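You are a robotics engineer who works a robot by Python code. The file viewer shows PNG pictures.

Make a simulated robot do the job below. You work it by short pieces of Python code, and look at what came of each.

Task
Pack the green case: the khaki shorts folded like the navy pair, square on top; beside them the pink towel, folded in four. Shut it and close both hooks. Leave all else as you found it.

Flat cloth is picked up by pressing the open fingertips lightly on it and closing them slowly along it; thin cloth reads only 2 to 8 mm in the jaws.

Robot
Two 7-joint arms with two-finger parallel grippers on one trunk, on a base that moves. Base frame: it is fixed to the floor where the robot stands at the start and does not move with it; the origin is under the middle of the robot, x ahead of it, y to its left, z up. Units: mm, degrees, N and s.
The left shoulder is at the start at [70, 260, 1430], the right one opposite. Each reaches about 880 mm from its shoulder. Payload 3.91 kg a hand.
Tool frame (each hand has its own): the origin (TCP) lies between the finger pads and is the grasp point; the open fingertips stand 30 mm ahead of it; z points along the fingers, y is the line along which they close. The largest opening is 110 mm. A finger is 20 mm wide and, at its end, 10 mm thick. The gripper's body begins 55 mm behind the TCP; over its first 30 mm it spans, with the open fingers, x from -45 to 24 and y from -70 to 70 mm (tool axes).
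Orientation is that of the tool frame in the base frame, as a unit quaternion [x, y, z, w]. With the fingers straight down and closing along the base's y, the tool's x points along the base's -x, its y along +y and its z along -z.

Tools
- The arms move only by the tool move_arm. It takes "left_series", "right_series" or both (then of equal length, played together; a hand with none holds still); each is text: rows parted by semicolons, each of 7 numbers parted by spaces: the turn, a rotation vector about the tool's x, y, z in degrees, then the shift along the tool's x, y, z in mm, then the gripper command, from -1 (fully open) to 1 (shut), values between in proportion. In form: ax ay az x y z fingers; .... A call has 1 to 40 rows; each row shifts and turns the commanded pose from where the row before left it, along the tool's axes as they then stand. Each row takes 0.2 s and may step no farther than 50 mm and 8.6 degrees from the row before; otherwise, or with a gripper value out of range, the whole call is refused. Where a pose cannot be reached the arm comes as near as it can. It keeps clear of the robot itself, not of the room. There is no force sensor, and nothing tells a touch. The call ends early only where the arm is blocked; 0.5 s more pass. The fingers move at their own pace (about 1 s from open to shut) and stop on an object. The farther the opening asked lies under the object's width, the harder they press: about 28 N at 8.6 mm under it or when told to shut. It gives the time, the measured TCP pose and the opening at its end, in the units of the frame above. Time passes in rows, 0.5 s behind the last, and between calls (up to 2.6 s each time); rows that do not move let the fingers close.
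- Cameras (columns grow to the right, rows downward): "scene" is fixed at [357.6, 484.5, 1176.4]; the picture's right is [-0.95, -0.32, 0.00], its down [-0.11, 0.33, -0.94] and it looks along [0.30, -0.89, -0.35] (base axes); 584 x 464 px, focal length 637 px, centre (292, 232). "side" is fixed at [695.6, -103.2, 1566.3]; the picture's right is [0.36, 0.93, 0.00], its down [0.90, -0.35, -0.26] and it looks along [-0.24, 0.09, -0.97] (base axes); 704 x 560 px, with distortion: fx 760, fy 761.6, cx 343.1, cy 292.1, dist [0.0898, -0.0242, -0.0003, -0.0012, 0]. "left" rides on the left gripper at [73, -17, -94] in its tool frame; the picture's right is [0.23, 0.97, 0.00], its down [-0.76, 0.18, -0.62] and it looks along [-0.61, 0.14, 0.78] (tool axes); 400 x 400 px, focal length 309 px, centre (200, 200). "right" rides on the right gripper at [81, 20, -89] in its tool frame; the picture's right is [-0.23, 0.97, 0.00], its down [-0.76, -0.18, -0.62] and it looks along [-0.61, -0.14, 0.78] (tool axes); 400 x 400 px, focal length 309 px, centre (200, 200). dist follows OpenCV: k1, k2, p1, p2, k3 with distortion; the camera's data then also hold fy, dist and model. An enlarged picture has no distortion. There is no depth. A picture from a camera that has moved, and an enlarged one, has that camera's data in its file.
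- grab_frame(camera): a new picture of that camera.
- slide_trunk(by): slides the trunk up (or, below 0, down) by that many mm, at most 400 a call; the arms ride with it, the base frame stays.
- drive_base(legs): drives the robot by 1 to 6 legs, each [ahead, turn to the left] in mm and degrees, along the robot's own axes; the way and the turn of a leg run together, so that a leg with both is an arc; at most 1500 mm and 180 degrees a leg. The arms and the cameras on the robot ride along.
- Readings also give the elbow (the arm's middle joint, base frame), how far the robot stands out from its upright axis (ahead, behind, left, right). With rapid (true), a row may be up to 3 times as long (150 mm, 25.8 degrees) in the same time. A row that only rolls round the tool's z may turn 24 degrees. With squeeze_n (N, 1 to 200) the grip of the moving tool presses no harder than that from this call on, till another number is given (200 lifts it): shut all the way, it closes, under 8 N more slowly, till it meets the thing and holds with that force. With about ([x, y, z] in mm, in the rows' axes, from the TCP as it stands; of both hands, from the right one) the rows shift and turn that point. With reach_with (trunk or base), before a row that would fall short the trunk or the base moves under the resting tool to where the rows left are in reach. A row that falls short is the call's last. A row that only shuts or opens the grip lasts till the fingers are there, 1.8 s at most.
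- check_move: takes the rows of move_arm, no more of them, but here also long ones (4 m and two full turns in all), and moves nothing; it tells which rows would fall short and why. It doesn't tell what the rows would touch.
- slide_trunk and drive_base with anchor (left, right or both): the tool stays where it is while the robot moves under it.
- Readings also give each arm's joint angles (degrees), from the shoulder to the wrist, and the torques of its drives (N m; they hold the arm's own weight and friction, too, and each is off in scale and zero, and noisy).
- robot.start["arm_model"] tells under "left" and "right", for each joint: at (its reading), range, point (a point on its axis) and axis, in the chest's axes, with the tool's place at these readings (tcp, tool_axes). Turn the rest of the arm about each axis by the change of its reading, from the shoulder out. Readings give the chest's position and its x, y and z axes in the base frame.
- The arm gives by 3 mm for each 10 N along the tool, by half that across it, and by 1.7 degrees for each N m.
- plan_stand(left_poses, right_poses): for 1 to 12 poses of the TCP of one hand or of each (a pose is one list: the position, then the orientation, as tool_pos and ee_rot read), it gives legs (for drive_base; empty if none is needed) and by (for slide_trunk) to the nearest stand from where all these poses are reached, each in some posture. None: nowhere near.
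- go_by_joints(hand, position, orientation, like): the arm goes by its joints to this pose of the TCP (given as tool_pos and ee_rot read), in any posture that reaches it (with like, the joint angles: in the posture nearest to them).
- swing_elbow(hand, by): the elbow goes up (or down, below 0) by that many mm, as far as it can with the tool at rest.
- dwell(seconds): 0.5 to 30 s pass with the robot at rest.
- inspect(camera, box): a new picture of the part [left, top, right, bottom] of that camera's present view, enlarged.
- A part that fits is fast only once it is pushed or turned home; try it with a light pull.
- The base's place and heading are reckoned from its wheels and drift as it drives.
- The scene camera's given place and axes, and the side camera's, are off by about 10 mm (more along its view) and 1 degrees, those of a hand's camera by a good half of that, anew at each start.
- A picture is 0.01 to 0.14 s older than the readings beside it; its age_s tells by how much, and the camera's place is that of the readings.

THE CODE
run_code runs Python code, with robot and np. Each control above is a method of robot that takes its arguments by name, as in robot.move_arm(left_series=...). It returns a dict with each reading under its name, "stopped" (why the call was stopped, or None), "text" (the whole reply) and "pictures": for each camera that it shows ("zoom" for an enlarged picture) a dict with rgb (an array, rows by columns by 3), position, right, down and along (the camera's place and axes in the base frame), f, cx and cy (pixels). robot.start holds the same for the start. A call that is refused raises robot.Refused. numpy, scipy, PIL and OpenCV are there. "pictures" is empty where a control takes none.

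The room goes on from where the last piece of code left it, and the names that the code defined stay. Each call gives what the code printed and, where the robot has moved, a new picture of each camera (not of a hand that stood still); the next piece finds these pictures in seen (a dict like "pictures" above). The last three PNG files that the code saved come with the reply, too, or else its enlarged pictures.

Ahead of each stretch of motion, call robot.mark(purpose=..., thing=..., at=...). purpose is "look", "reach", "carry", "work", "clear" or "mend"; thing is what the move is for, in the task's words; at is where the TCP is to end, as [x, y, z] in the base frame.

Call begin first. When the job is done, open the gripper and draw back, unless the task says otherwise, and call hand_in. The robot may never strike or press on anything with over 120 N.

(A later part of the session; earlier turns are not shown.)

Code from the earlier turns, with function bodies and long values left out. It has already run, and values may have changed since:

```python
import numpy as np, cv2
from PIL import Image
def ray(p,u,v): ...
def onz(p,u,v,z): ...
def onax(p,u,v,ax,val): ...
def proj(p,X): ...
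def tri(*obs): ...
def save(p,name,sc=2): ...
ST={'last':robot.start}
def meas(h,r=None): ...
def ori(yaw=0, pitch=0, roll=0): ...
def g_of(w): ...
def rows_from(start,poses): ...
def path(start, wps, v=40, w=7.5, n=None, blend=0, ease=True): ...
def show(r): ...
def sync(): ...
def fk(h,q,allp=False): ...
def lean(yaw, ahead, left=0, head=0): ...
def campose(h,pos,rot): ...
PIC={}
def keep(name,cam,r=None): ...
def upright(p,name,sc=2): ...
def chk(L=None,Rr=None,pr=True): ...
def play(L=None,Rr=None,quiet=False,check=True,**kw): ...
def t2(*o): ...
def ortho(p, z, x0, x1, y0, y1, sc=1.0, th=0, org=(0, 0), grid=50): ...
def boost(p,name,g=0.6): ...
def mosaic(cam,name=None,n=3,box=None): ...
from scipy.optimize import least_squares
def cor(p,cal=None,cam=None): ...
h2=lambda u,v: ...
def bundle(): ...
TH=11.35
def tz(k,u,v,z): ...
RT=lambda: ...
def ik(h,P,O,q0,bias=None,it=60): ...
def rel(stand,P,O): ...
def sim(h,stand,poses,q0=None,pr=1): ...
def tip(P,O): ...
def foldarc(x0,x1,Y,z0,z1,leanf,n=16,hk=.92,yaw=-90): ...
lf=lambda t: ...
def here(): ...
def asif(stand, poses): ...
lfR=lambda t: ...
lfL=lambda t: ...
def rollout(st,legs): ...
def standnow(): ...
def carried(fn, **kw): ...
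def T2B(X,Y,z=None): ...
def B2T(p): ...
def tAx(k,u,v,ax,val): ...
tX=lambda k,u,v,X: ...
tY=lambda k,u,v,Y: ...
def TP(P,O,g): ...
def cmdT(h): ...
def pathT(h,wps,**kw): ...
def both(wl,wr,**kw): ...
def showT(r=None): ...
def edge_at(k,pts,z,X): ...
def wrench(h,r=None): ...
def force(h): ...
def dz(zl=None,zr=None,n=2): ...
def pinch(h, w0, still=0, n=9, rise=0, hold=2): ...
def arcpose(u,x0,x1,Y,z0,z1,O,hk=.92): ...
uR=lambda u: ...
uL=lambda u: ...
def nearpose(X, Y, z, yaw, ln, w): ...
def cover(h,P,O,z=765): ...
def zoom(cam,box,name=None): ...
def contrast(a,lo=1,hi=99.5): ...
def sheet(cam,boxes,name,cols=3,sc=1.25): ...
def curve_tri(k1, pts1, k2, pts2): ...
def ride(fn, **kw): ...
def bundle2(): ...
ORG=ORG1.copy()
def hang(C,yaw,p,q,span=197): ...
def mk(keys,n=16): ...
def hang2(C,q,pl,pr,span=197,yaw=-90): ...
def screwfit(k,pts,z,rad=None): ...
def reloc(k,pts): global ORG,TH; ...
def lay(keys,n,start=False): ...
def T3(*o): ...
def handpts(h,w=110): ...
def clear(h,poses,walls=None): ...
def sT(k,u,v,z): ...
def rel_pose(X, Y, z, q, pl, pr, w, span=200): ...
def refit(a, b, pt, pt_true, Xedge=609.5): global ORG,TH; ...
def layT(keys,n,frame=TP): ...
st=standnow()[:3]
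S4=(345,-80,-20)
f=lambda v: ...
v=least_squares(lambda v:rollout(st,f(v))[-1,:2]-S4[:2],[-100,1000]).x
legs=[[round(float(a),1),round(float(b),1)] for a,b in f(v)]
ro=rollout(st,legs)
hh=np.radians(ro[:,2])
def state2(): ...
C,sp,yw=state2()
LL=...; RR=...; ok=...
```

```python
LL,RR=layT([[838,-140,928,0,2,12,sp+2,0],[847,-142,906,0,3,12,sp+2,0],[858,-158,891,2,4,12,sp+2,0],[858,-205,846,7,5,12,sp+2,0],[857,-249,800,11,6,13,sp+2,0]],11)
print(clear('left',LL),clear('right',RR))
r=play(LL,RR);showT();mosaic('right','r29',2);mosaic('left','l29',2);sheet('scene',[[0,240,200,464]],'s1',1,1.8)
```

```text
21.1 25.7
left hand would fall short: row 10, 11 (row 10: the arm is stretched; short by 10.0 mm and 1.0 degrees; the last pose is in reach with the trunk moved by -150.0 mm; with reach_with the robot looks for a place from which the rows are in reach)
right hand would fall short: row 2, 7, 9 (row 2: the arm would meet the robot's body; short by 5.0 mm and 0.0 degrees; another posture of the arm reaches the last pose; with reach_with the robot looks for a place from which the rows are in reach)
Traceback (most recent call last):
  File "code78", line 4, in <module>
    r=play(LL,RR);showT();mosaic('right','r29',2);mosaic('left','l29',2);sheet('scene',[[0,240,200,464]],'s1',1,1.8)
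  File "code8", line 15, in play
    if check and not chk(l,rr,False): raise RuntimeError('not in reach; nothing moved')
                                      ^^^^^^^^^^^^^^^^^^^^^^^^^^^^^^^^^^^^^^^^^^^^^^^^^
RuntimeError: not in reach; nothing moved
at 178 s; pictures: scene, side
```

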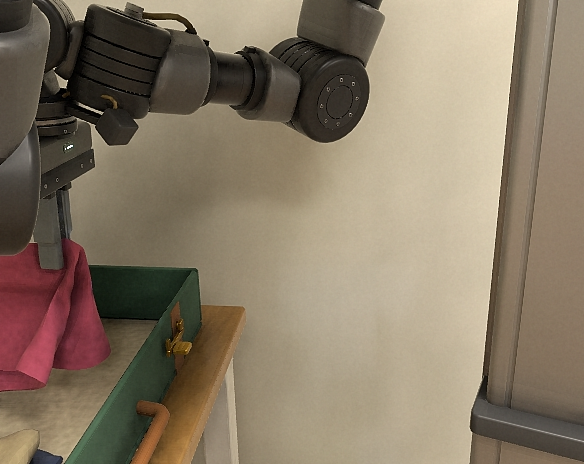

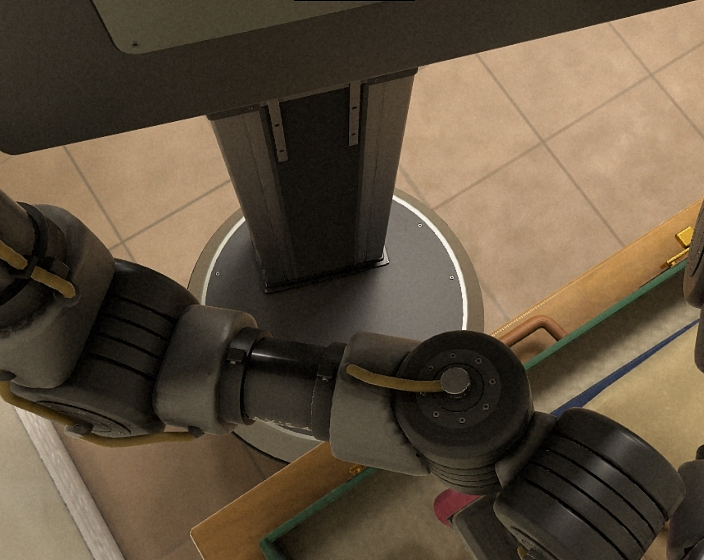

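```python
for qe,pn,pf,Xe in[(8,11,19,852),(5,12,19,850),(3,14,20,848),(0,15,21,846)]:
    LL,RR=layT([[838,-140,928,0,2,12,sp+2,0],[847,-142,906,0,5,13,sp+2,0],[856,-158,891,qe*.2,7,14,sp+2,0],[854,-203,846,qe*.6,(7+pn)/2+1,(14+pf)/2,sp+1,0],[Xe,-246,801,qe,pn,pf,sp+1,0]],11)
    print(qe,pn,pf,clear('left',LL),clear('right',RR));ok=chk(LL,RR)
    if ok: break
if ok:
    r=play(LL,RR);showT();mosaic('right','r29',2);mosaic('left','l29',2);sheet('scene',[[0,240,200,464]],'s1',1,1.8)
```

```text
8 11 19 21.1 27.3
right hand would fall short: row 10 (row 10: the arm would meet the robot's body; short by 10.0 mm and 0.0 degrees; another posture of the arm reaches the last pose; with reach_with the robot looks for a place from which the rows are in reach)
5 12 19 25.2 30.8
every row is in reach
t 181.2 stopped None
  left [890.5 -71.7 831.4] err [-3.4  0.1  2.1] 0.4deg w 8.3 j [34.2, -12.9, -47.3, 37.1, 5.6, -66.2, 59.1]
  right [ 705.7 -106.6  831.1] err [-2.1  0.9  0.9] 0.9deg w 8.3 j [-1.6, -5.6, -30.9, 87.9, 16.3, -75.9, -3.1]
  left tip [ 943.  -245.1  803.1] err [-3.3  0.8  2.1] w 8.3 tq [23.51, -9.26, 1.47, 7.22, 0.87, 0.11, 0.06]
  right tip [ 751.7 -245.1  801.9] err [-1.9  1.3  0.9] w 8.3 tq [8.55, -6.45, -0.97, 6.45, -0.28, -0.14, -0.05]
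at 181 s; pictures: scene, right, left, side, r29.png, l29.png, s1.png
```

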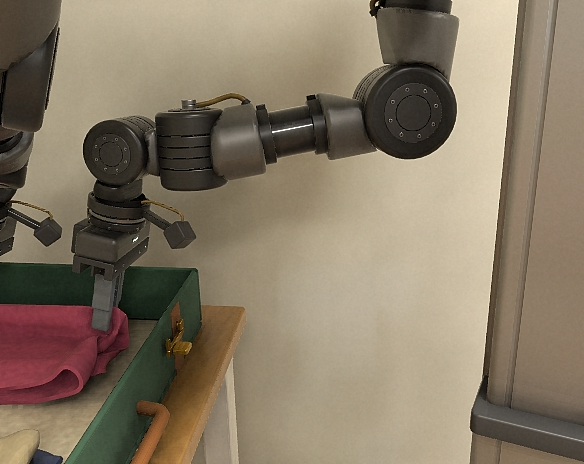

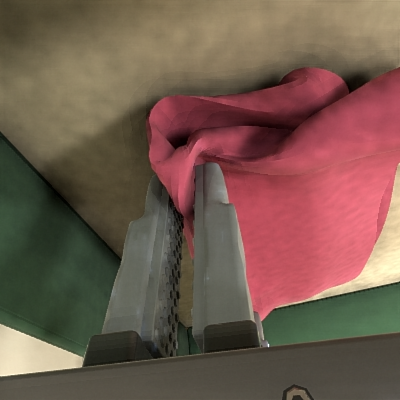

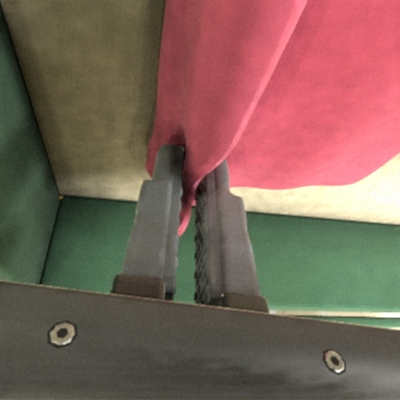

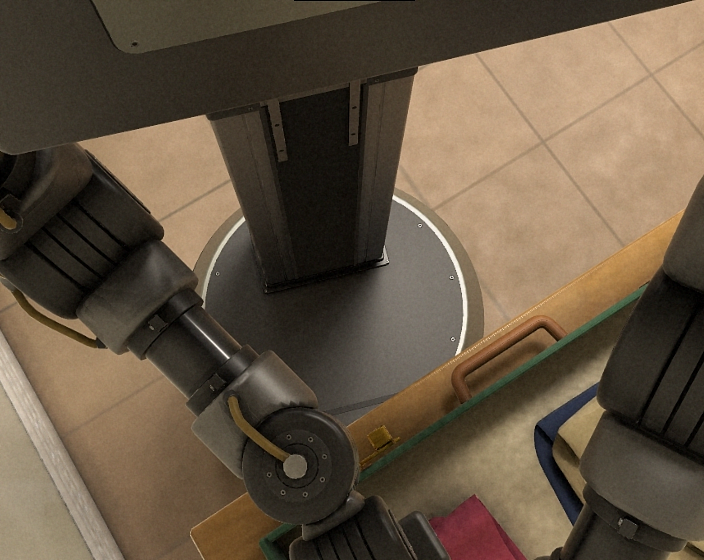

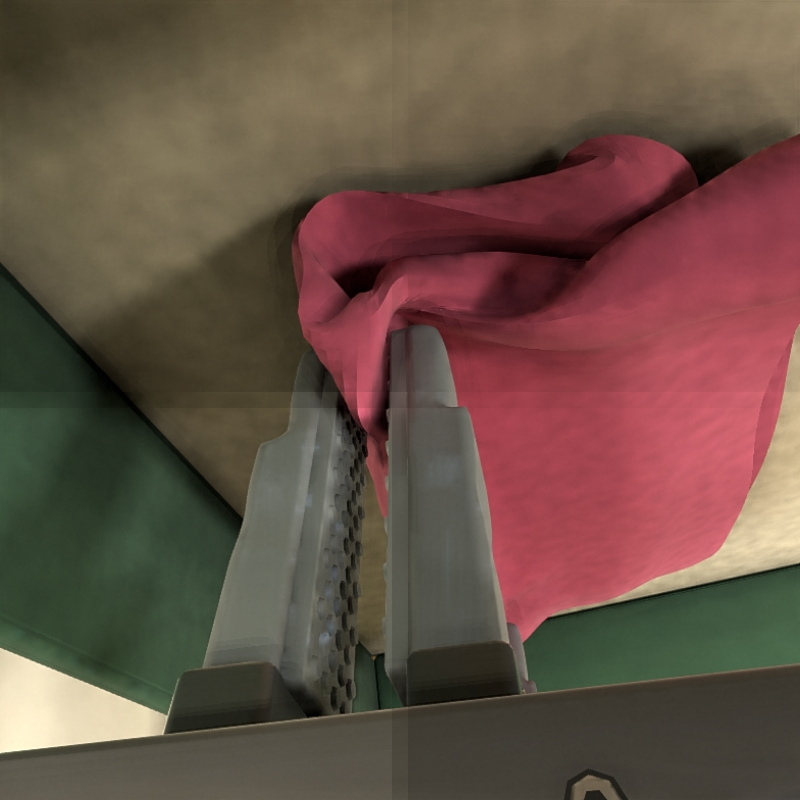

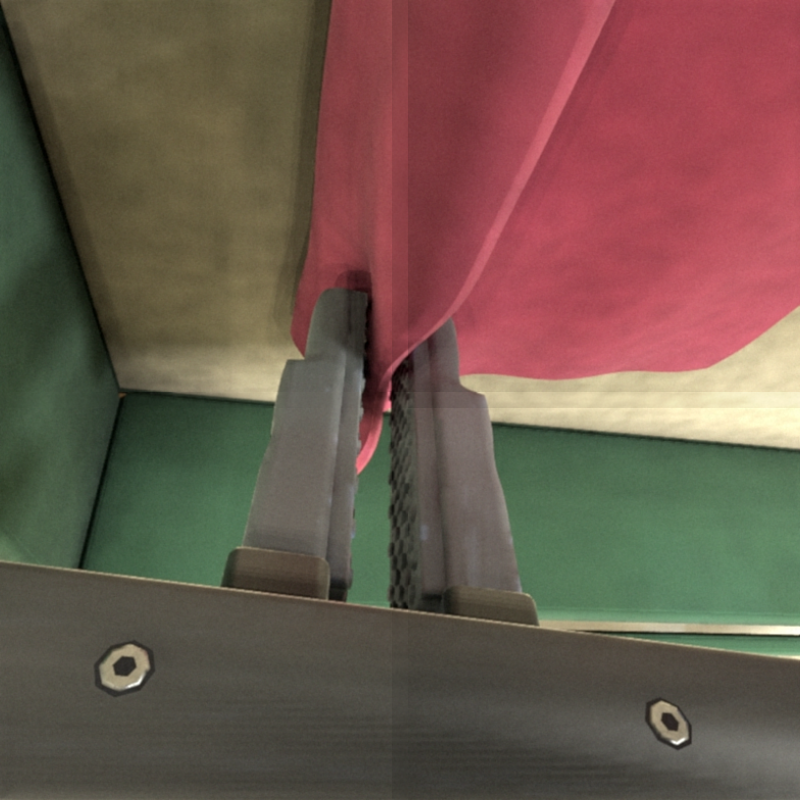

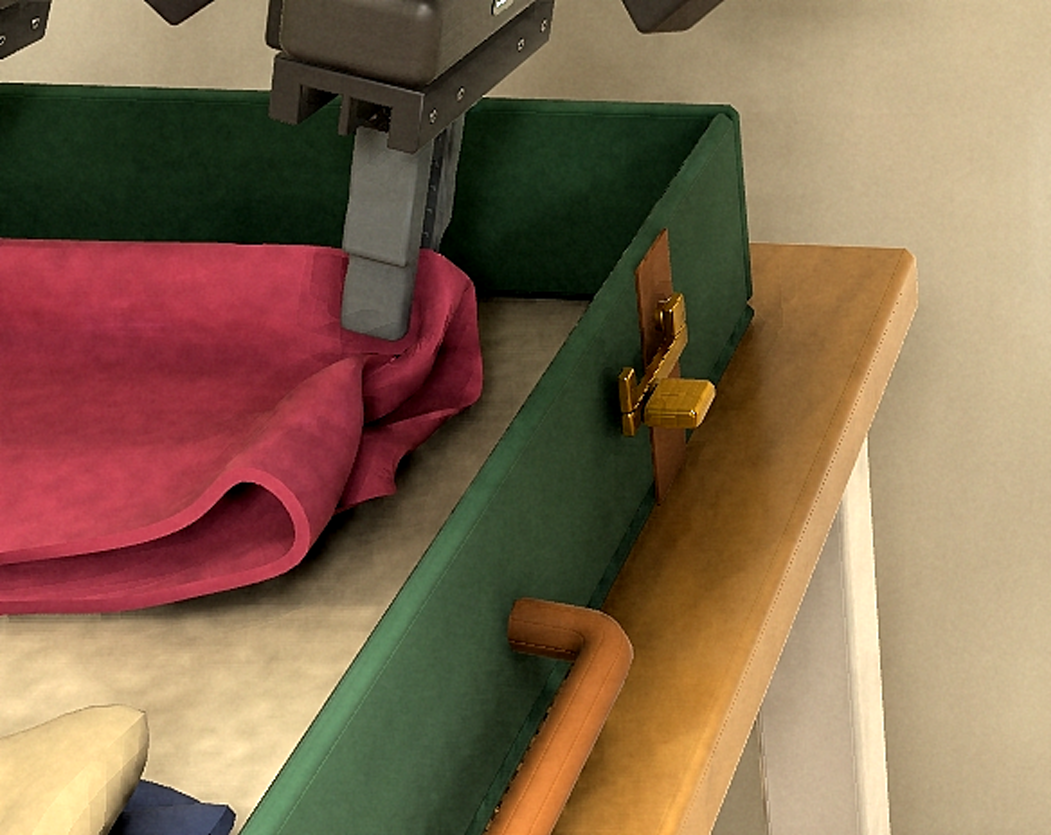

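```python
sheet('right',[[250,40,400,190]],'s2',1,2)
sheet('scene',[[30,320,140,420]],'s3',1,1.6)
sheet('side',[[420,470,560,560]],'s4',1,1.4)
print('bottom corner',tz('r29',695,180,775),tz('r29',562,165,772),'top far corner',tz('r29',718,555,785),tz('l29',712,368,785),'far edge',tz('l29',560,379,785))
```

```text
bottom corner [ 745.  -165.4  775. ] [ 733.6 -194.9  772. ] top far corner [ 944.6 -133.3  785. ] [ 963.8 -137.2  785. ] far edge [ 978.2 -180.5  785. ]
at 181 s; pictures: s2.png, s3.png, s4.png
```

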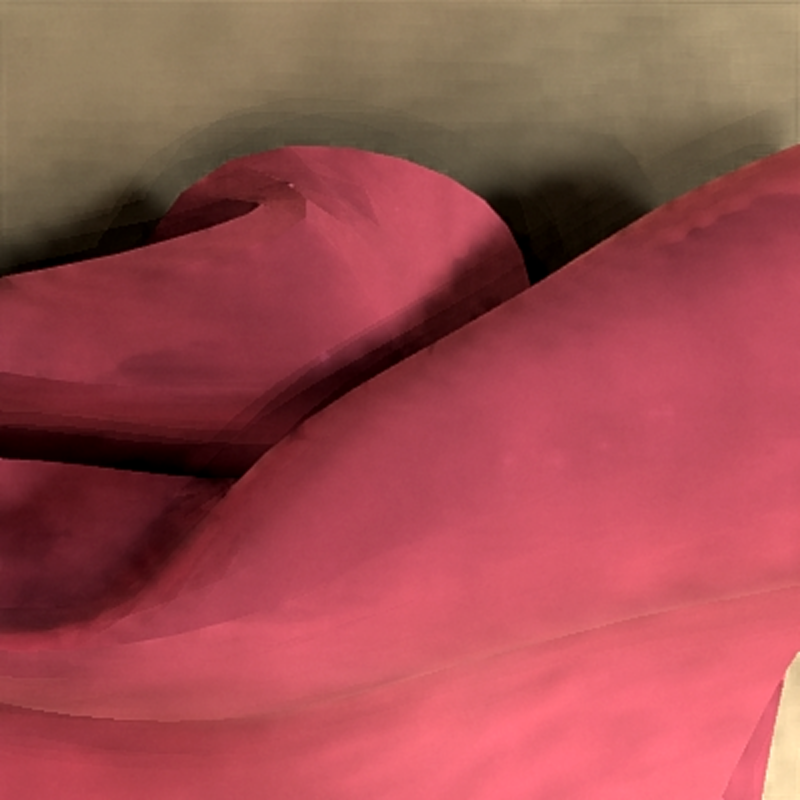

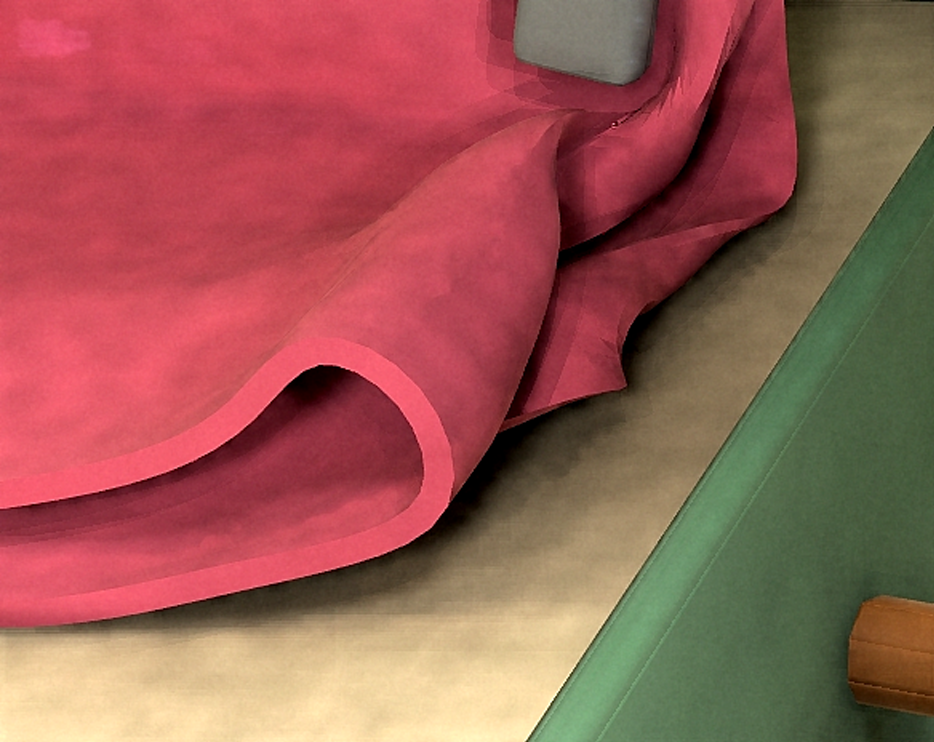

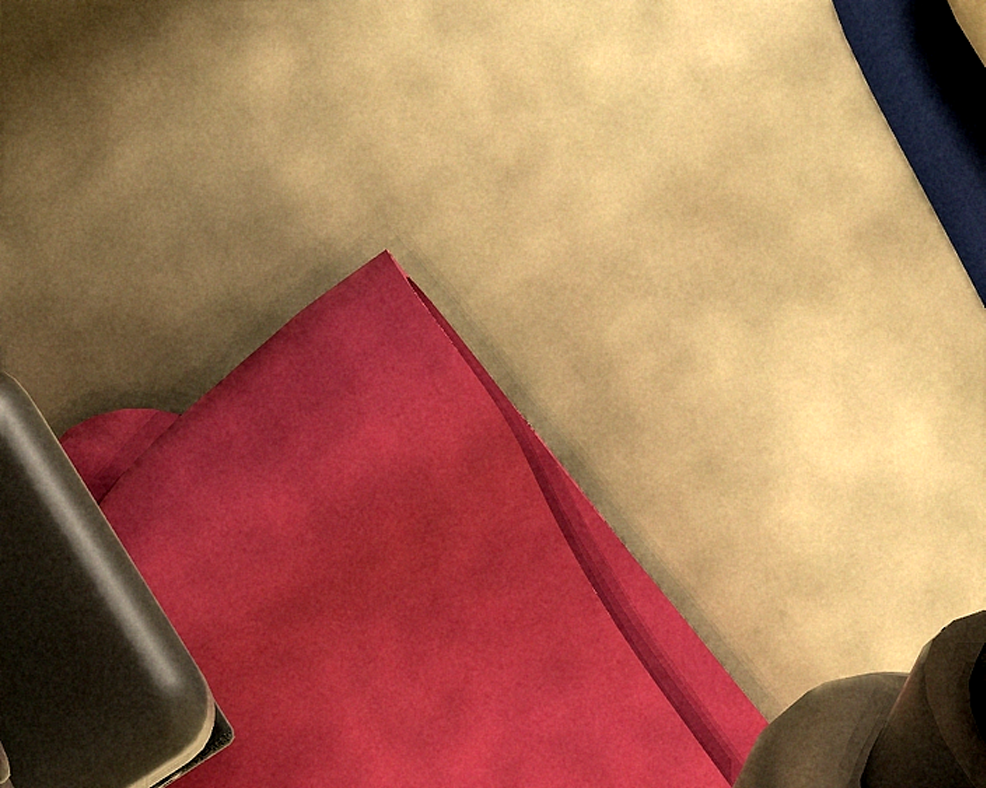

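```python
for Xe,pf,pn,qe,ye in[(862,23,15,3,0),(856,24,16,2,2),(852,24,16,0,3)]:
    LL,RR=layT([[850,-246,801,5,12,19,sp+1,0],[(850+Xe)/2,-260,812,4,(12+pn)/2,(19+pf)/2,sp+1,ye/2],[Xe,-273+ye*1.7,806,qe,pn,pf,sp+1,ye]],5)
    print(Xe,clear('left',LL),clear('right',RR));ok=chk(LL,RR)
    if ok: break
if ok and min(clear('left',LL),clear('right',RR))>8:
    r=play(LL,RR);showT();mosaic('right','r30',2);sheet('scene',[[0,280,160,420]],'s3',1,1.6)
```

```text
862 23.8 29.1
every row is in reach
t 183.4 stopped None
  left [904.5 -94.7 835.4] err [-4.2  0.8  1.8] 0.5deg w 8.3 j [40.1, -15.1, -56.4, 28.0, -4.9, -59.2, 76.6]
  right [ 720.7 -129.8  836.4] err [-2.3  1.2  1.5] 0.6deg w 8.6 j [-1.5, -4.1, -28.8, 89.5, 15.1, -73.8, -4.2]
  left tip [ 954.4 -271.3  807.8] err [-4.   1.5  1.8] w 8.3 tq [26.16, -10.34, 2.0, 6.34, 1.32, 0.18, 0.17]
  right tip [ 763.7 -271.4  807.5] err [-2.   1.6  1.5] w 8.6 tq [7.6, -5.96, -0.31, 6.35, -0.12, 0.18, -0.03]
at 183 s; pictures: scene, right, left, side, r30.png, s3.png
```

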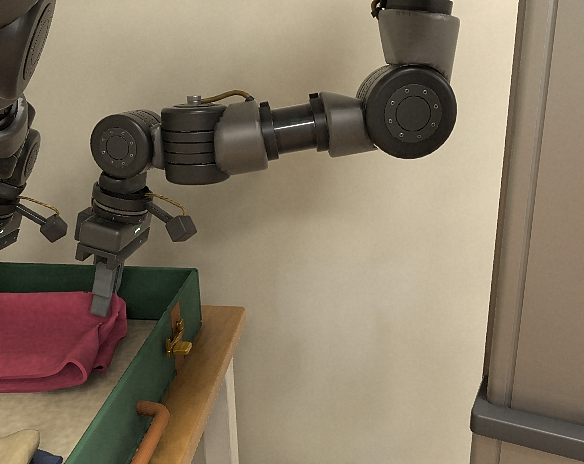

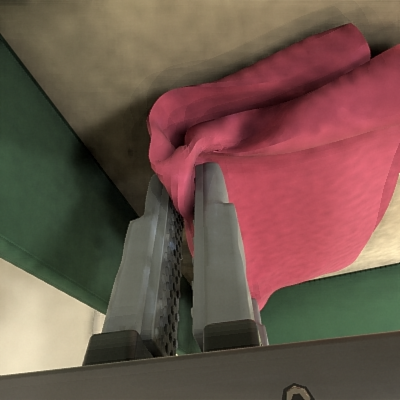

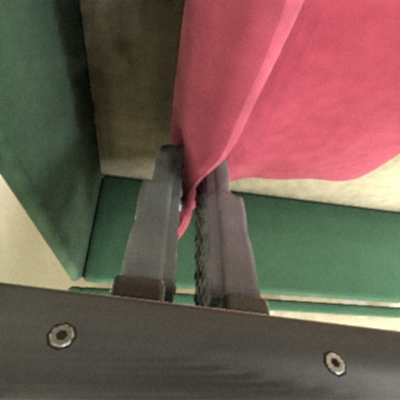

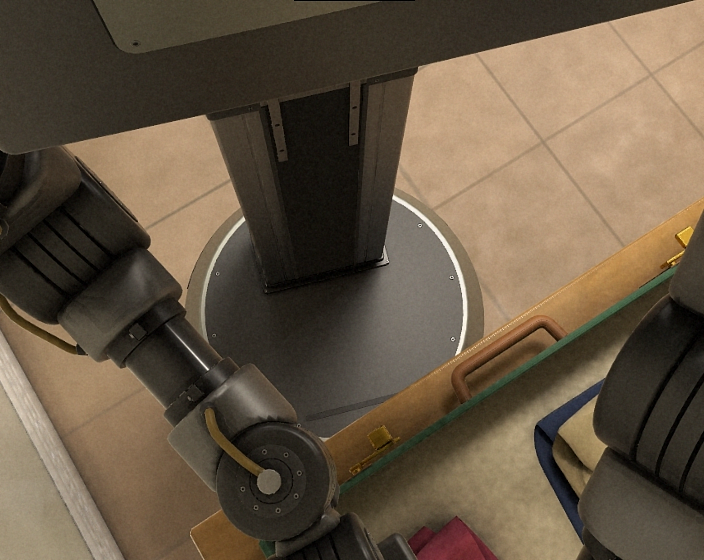

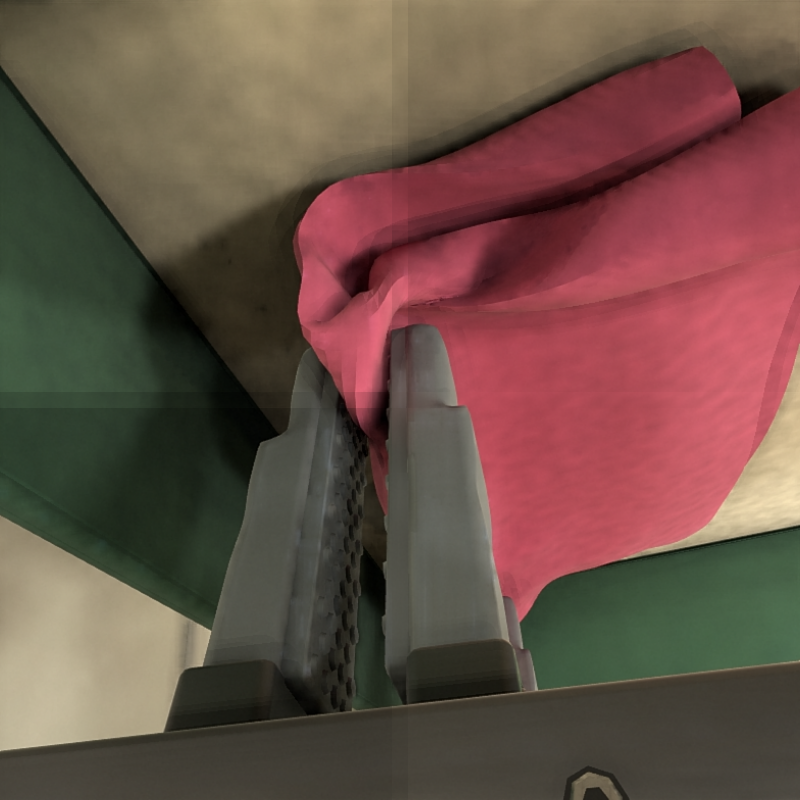

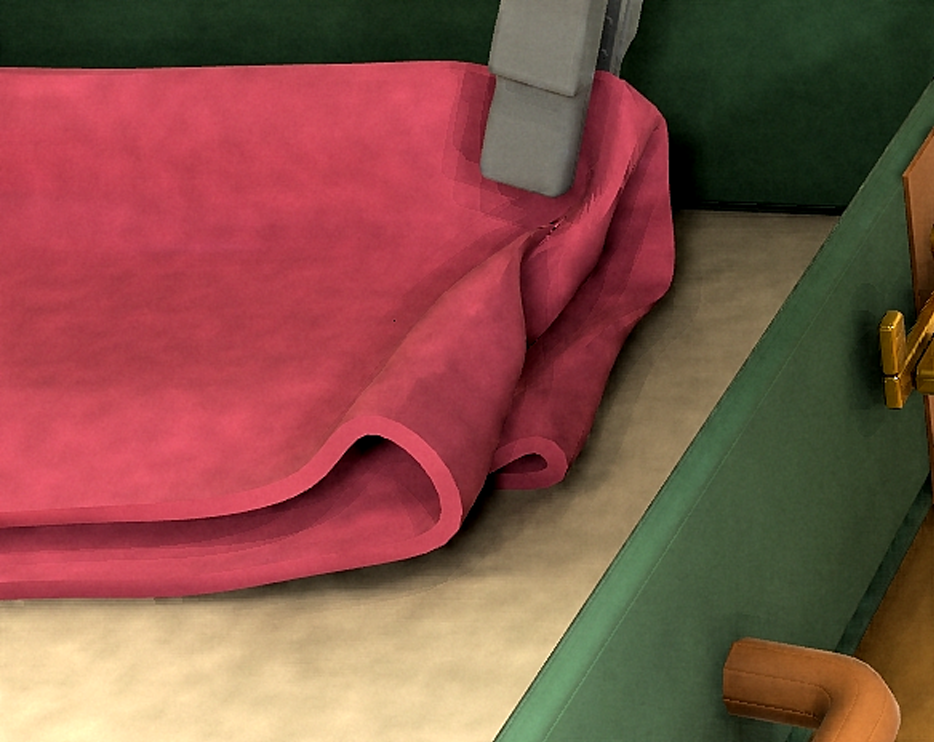

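```python
def relT(Y,z,q,pn,pf,w,X=862,dl=0):
    a,b=hang2([X,Y,z],q,pn,pf,sp+1+dl,0);return TP(b[0],b[1],g_of(w)),TP(a[0],a[1],g_of(w))
HH=[relT(*a) for a in[(-274,803,3,15,23,14),(-277,804,3,15,23,24),(-281,812,2,15,23,26),(-284,826,1,15,23,26),(-284,848,0,16,23,26),(-275,876,0,17,22,40,858),(-255,900,0,18,20,70,850),(-235,912,0,18,19,100,843),(-228,915,0,18,19,110,840)]]
LL=[a for a,b in HH];RR=[b for a,b in HH];print([float(clear('left',[p])) for p in LL],[float(clear('right',[p])) for p in RR])
robot.mark(purpose='clear',thing='pink towel',at=RR[-1][0].round().tolist())
if min(clear('left',LL),clear('right',RR))>=5:
    r=play(LL,RR);showT();mosaic('right','r31',2);mosaic('left','l31',2);sheet('scene',[[0,280,160,420]],'s3',1,1.6)
```

```text
[20.8, 13.0, 8.9, 6.7, 7.3, 31.6, 56.3, 69.4, 72.8] [20.9, 13.0, 9.0, 6.7, 7.7, 32.4, 56.7, 69.6, 73.0]
left hand would fall short: row 2 (row 2: the arm would meet the robot's body; short by 3.0 mm and 0.0 degrees; another posture of the arm reaches the last pose; with reach_with the robot looks for a place from which the rows are in reach)
Traceback (most recent call last):
  File "code82", line 8, in <module>
    r=play(LL,RR);showT();mosaic('right','r31',2);mosaic('left','l31',2);sheet('scene',[[0,280,160,420]],'s3',1,1.6)
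  File "code8", line 15, in play
    if check and not chk(l,rr,False): raise RuntimeError('not in reach; nothing moved')
                                      ^^^^^^^^^^^^^^^^^^^^^^^^^^^^^^^^^^^^^^^^^^^^^^^^^
RuntimeError: not in reach; nothing moved
at 183 s; pictures: scene, side
```

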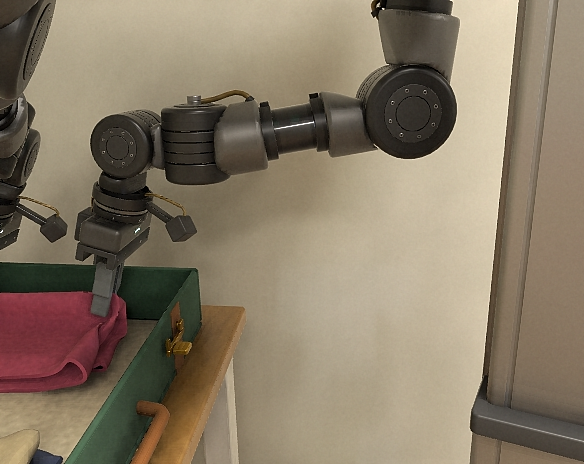

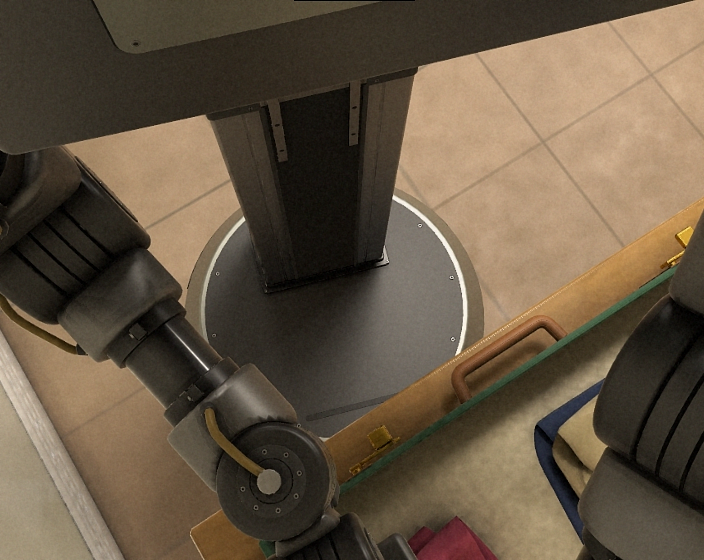

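```python
HH=[relT(*a) for a in[(-273,807,3,15,23,14),(-275,809,2,15,23,24),(-279,817,1,15,23,26),(-282,830,0,15,23,26),(-282,852,0,16,23,26),(-273,878,0,17,22,40,858),(-255,900,0,18,20,70,850),(-235,912,0,18,19,100,843),(-228,915,0,18,19,110,840)]]
LL=[a for a,b in HH];RR=[b for a,b in HH];print(clear('left',LL),clear('right',RR))
r=play(LL,RR);showT();mosaic('right','r31',2);mosaic('left','l31',2);sheet('scene',[[0,280,160,420]],'s3',1,1.6)
```

```text
9.0 9.0
t 185.6 stopped None
  left [876.3 -53.9 945. ] err [-4.  -0.3  1.6] 0.5deg w 110.0 j [28.3, -2.6, -40.7, 76.6, -14.5, -90.2, 72.2]
  right [688.  -89.7 944.3] err [-3.1  0.   0.8] 0.7deg w 110.0 j [12.5, 10.1, -64.3, 109.9, 29.4, -94.4, 18.7]
  left tip [ 932.6 -227.3  916.6] err [-4.   0.5  1.6] w 110.0 tq [22.1, -8.18, 2.08, 8.04, 0.56, 0.09, 0.19]
  right tip [ 740.5 -227.5  915.8] err [-3.1  0.6  0.8] w 110.0 tq [9.81, -4.88, 2.35, 6.46, -0.04, 0.38, -0.09]
at 186 s; pictures: scene, right, left, side, r31.png, l31.png, s3.png
```

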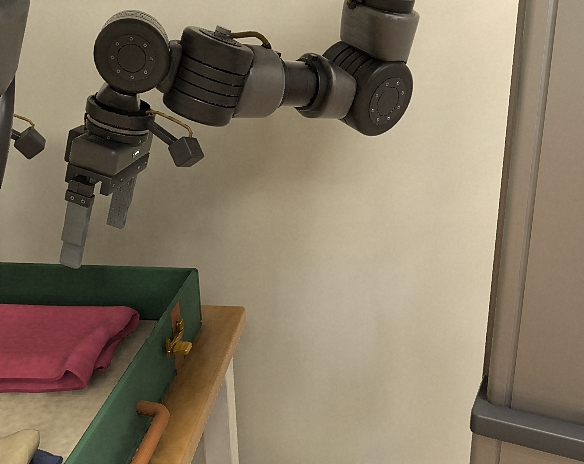

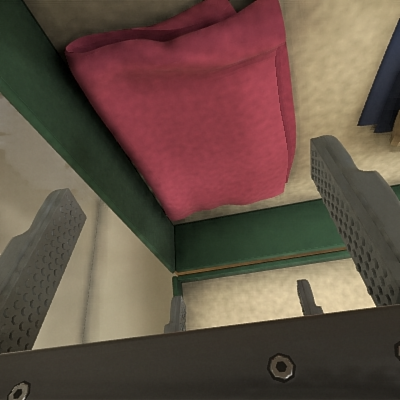

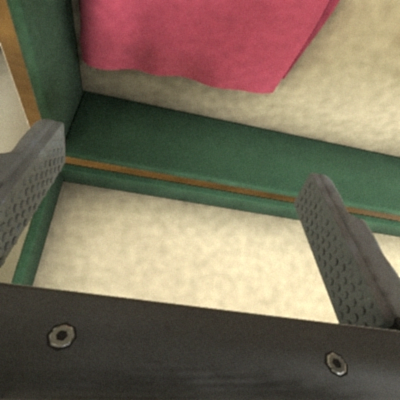

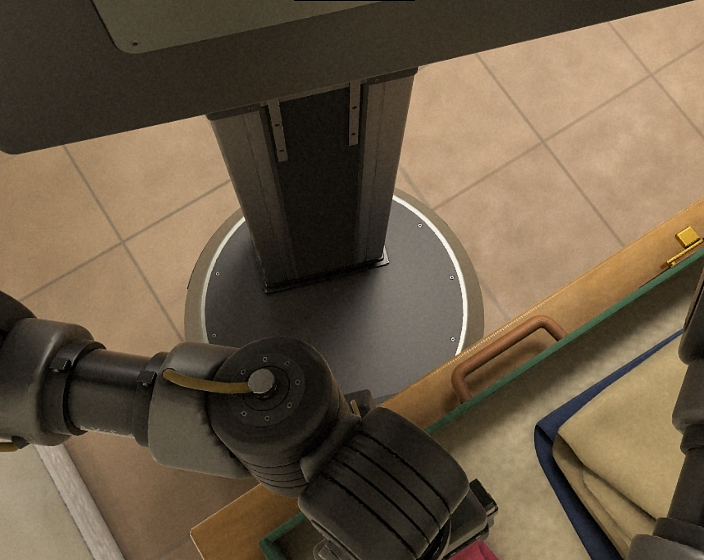

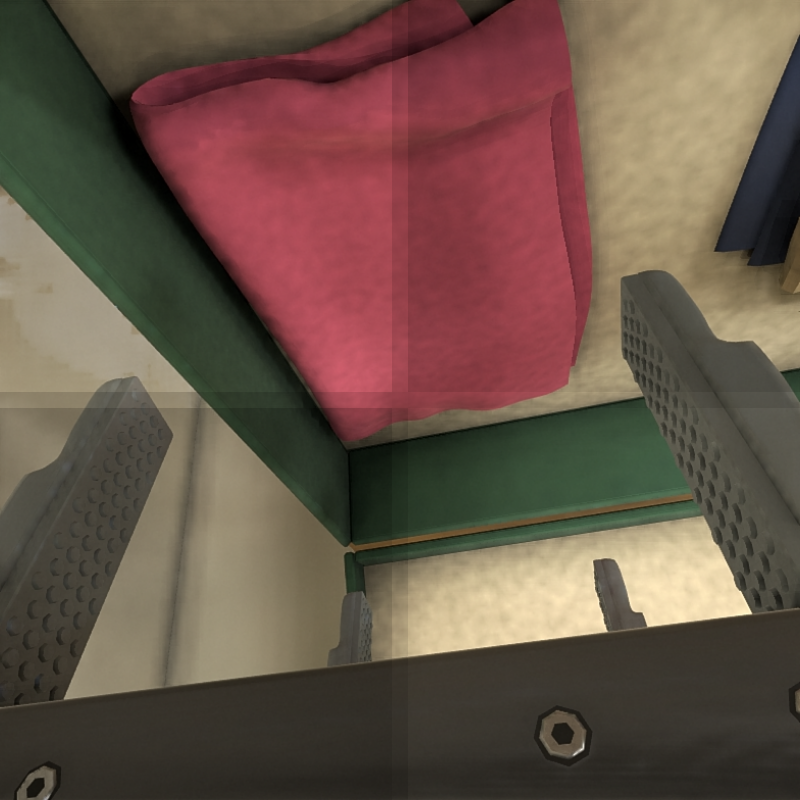

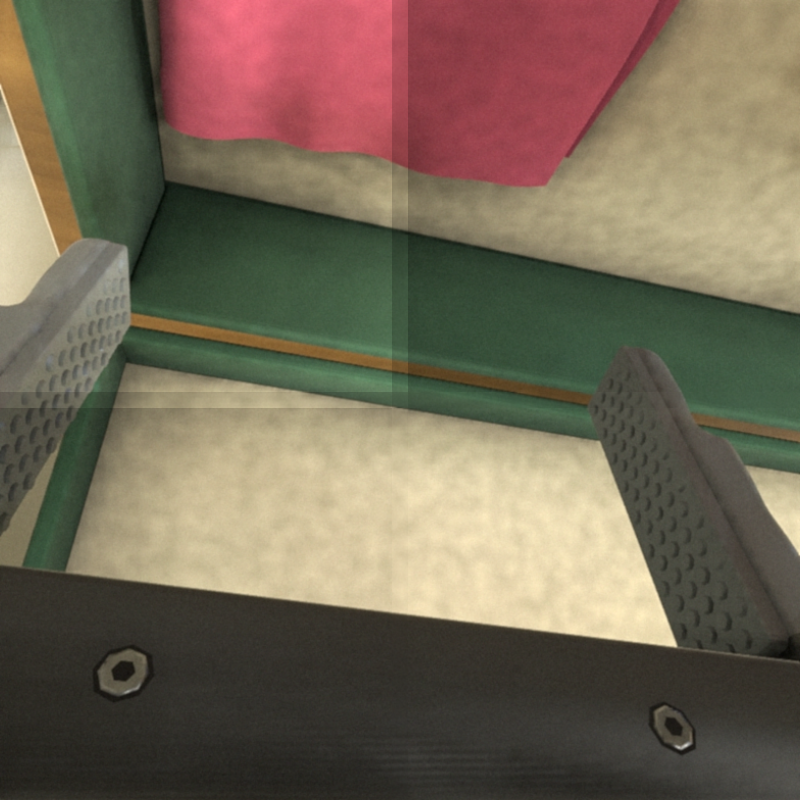

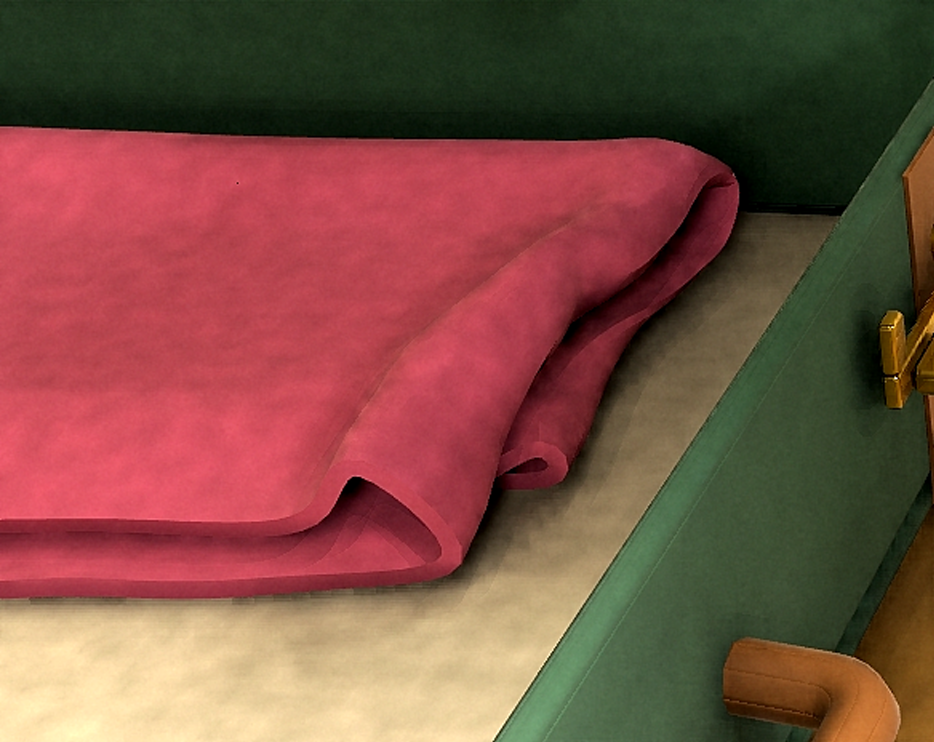

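```python
k='s30';PIC[k]=PIC['s30'] if 's30' in PIC else None
s=1/1.6
print('bottom loop end',tri((cor('s30'),566*s,462*s),(cor('r30'),702,48)))
```

```text
bottom loop end (array([718. , -36.6, 769. ]), [32.2, 32.2])
at 186 s; pictures: none, as the robot has not moved
```

```python
def sAx(k,u,v,z): return sT(k,u,v,z)
s=1/1.6
print('bottom loop end',sT('s30',566*s,470*s,775),tz('r30',702,48,778),tz('r30',738,100,775))
print('top loop end',sT('s30',455*s,570*s,778),'inner edge',sT('s30',0,590*s,772),'outer edge',sT('s30',0,525*s,781))
print('far corners',tz('l31',546,185,782),tz('l31',570,157,775),tz('l31',175,130,790),'near fold corner',tz('r31',133,98,797))
Image.fromarray(np.hstack([ortho(cor(k),783,680,1060,-340,-40,2.2,TH,ORG,grid=25) for k in('l31','r31')])).save('o1.png')
```

```text
bottom loop end [ 730.9 -188.8  775. ] [ 728.2 -196.   778. ] [ 743.4 -185.   775. ]
top loop end [ 736.5 -146.1  778. ] inner edge [ 831.2 -137.6  772. ] outer edge [ 835.2 -147.1  781. ]
far corners [ 981.9 -155.5  782. ] [ 971.1 -149.1  775. ] [ 990.4 -308.3  790. ] near fold corner [ 725.6 -301.6  797. ]
at 186 s; pictures: o1.png
```

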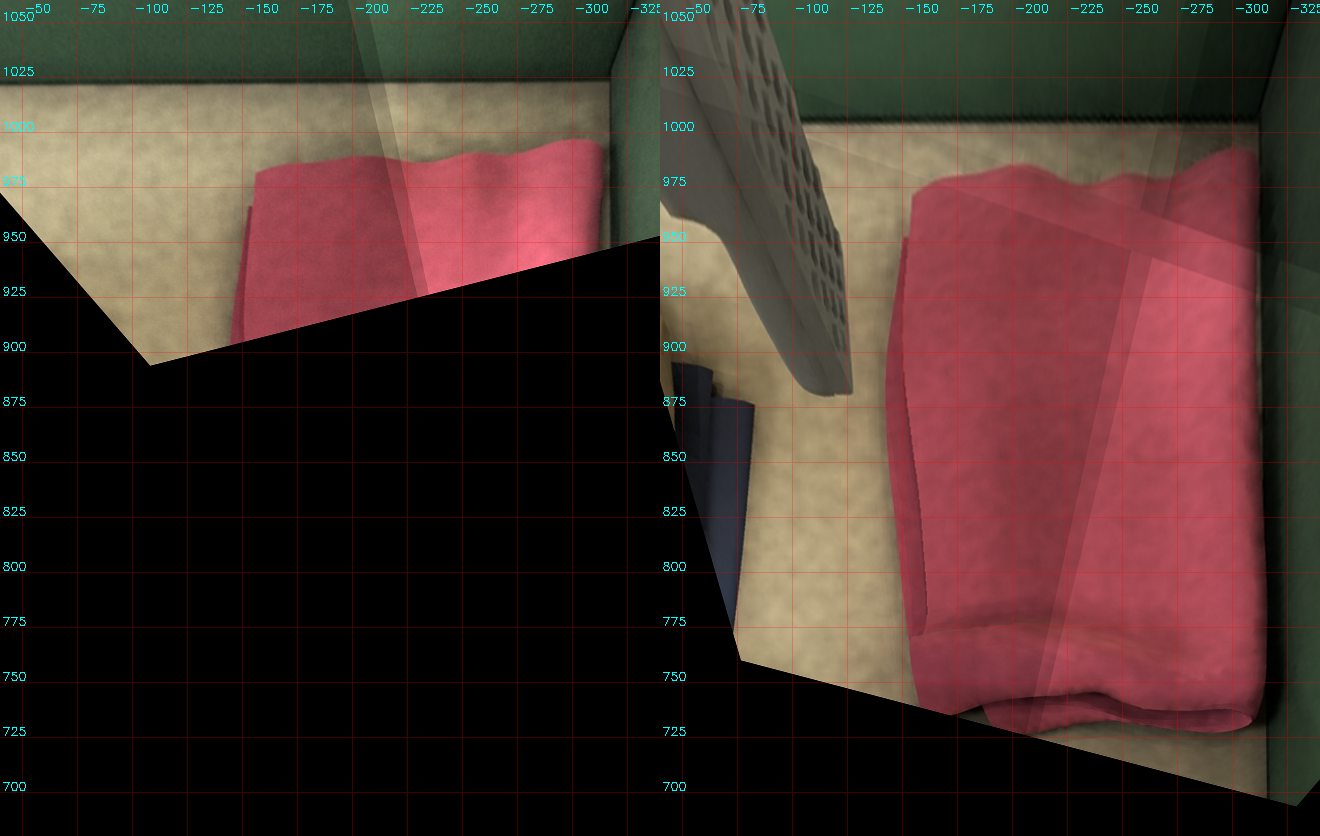

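```python
mosaic('left','l32',5);mosaic('right','r32',5)
def sweep(k1,k2,box,zs,sc=2,win=9,off=(0,0)):
    hp=lambda im:(lambda g:cv2.GaussianBlur(g,(0,0),1.2*sc/2)-cv2.GaussianBlur(g,(0,0),4*sc))(np.log(im.astype(np.float32).sum(2)+5))
    S=[]
    for z in zs:
        a=hp(ortho(cor(k1),z,*box,sc,TH,ORG,grid=0));b=hp(ortho(cor(k2),z,*box,sc,TH,T2B(*off),grid=0));a=np.clip(a,-.05,.05);b=np.clip(b,-.05,.05)
        G=lambda x:cv2.GaussianBlur(x,(0,0),win*sc/2)
        S.append(G(a*b)/np.sqrt(G(a*a)*G(b*b)+1e-12))
    return np.array(S)
best=[]
for oy in np.arange(-8,4.1,1):
    S=sweep('l32','r32',(920,990,-135,-100),np.arange(755,780,1.),off=(0,oy));m=S.mean((1,2));best.append((round(float(m.max()),2),oy,755+m.argmax()))
print(sorted(best)[::-1][:4]);_,oy,zf=max(best)
zs=np.arange(758,805,1.);S=sweep('l32','r32',(890,1010,-325,-110),zs,off=(0,oy));H=zs[S.argmax(0)]-zf;Q=S.max(0)
print('     ',np.arange(-130,-311,-10))
for X in range(985,895,-10): print(X,' '.join('%4.0f'%H[(1010-X)*2,(-110-Y)*2] if Q[(1010-X)*2,(-110-Y)*2]>.5 else '   .' for Y in range(-130,-311,-10)))
Image.fromarray(np.hstack([contrast(ortho(cor(k),781,880,1020,-325,-110,3.2,TH,ORG,grid=0)) for k in('l32','r32')])).save('o1.png')
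import os
for f in('l32.png','r32.png'): os.remove(f)
```

```text
[(0.36, np.float64(0.0), np.int64(762)), (0.36, np.float64(-1.0), np.int64(761)), (0.34, np.float64(1.0), np.int64(762)), (0.31, np.float64(2.0), np.int64(762))]
      [-130 -140 -150 -160 -170 -180 -190 -200 -210 -220 -230 -240 -250 -260 -270 -280 -290 -300 -310]
985   -1    1    0   12   14   15   17   17   16    .    .    .    .   37   36   33   30   29    9
975   -1    0    2    .   16   18   42    .   41   42   42    .    .   18   17    7   22   22   17
965    0    1    5    .   17   19   21   22   21   21   20   20   21   21   20   21   25   24   -4
955    0    3   13   14   18   19   22   23   22   21   21   21   22   21   21   23   27   26   12
945    0    9   15   16   18   20   21   22   21   21   20   21    .    .   34   20   36   31    .
935    1   12   15   16   18   20   22   21   20    .    .    .    .    .   42   42   42    .    .
925    0   15   16   17   19    .    .    .    .    .    .    .    .    .    .    .    .    .    .
915    9   24   42    .    .   38    .    .    .    .    .    .    .   41    .    .    .    .    .
905    .   34    .    .   25    .    .   31    .    .    .    .    .    .    .    .    .    .    .
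at 186 s; pictures: o1.png
```

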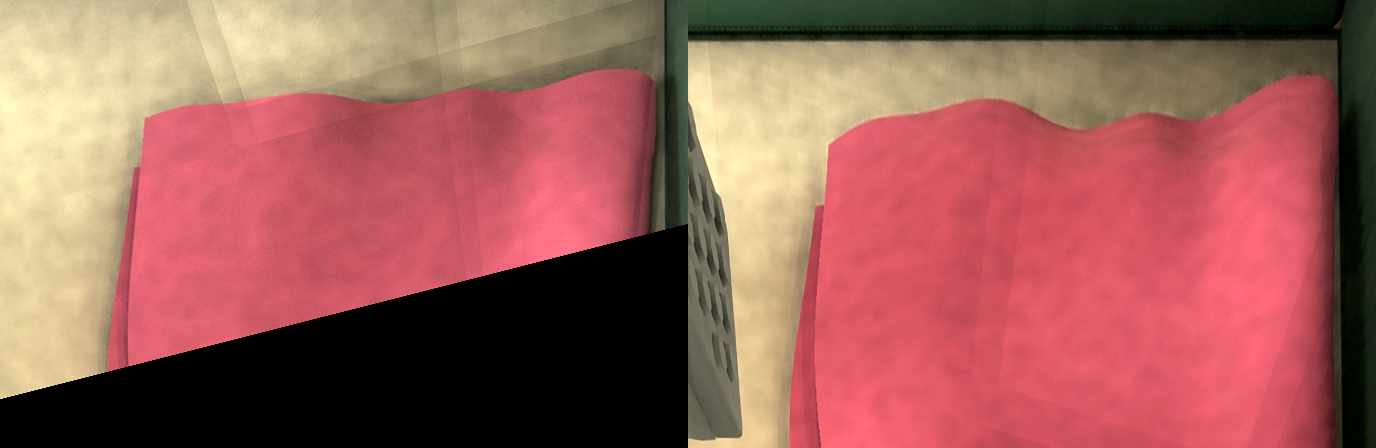

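```python
OL=lean(90,55);OPk=lean(90,50,head=-18)
wl=[(tip([930,-130,1010],lean(25,34)),lean(25,34),-1),(tip([975,40,1160],lean(62,52)),lean(62,52),-1),(tip([1020,120,1250],OL),OL,-1)]
wr=[(tip([690,-320,930],lean(25,28)),lean(25,28),-.5),(tip([590,-420,905],OPk),OPk,g_of(30))]
L,Rr=both(wl,wr,v=42,w=8,blend=50);print(len(L),clear('left',L),clear('right',Rr))
robot.mark(purpose='reach',thing='lid of the green case',at=T2B(1110,120,1205).round().tolist())
r=play(L,Rr);showT();print(r['right_elbow'],B2T(r['right_elbow']));mosaic('left','l33',2);
```

```text
14 90.1 62.6
t 189.6 stopped None
  left [ 877.5  299.6 1270.4] err [-4.9 -1.5  3.2] 0.3deg w 110.0 j [22.9, 37.3, -16.7, 139.1, 28.7, -106.9, 106.3]
  right [ 558.9 -300.7  923.9] err [-3.8  1.8 -0.4] 0.6deg w 30.4 j [50.3, 25.4, -140.9, 122.3, -52.3, -114.8, 98.0]
  left tip [1014.9  119.6 1253.2] err [-5.1 -0.5  3.2] w 110.0 tq [16.14, 11.94, 3.6, 3.33, 0.1, 0.75, 0.2]
  right tip [ 586.6 -417.7  904.7] err [-3.4  2.5 -0.4] w 30.4 tq [11.69, 0.36, 1.45, 4.33, -0.34, -0.69, 0.03]
[591.0, -459.0, 1186.0] [ 566.6 -571.9 1186. ]
at 190 s; pictures: scene, right, left, side, l33.png
```

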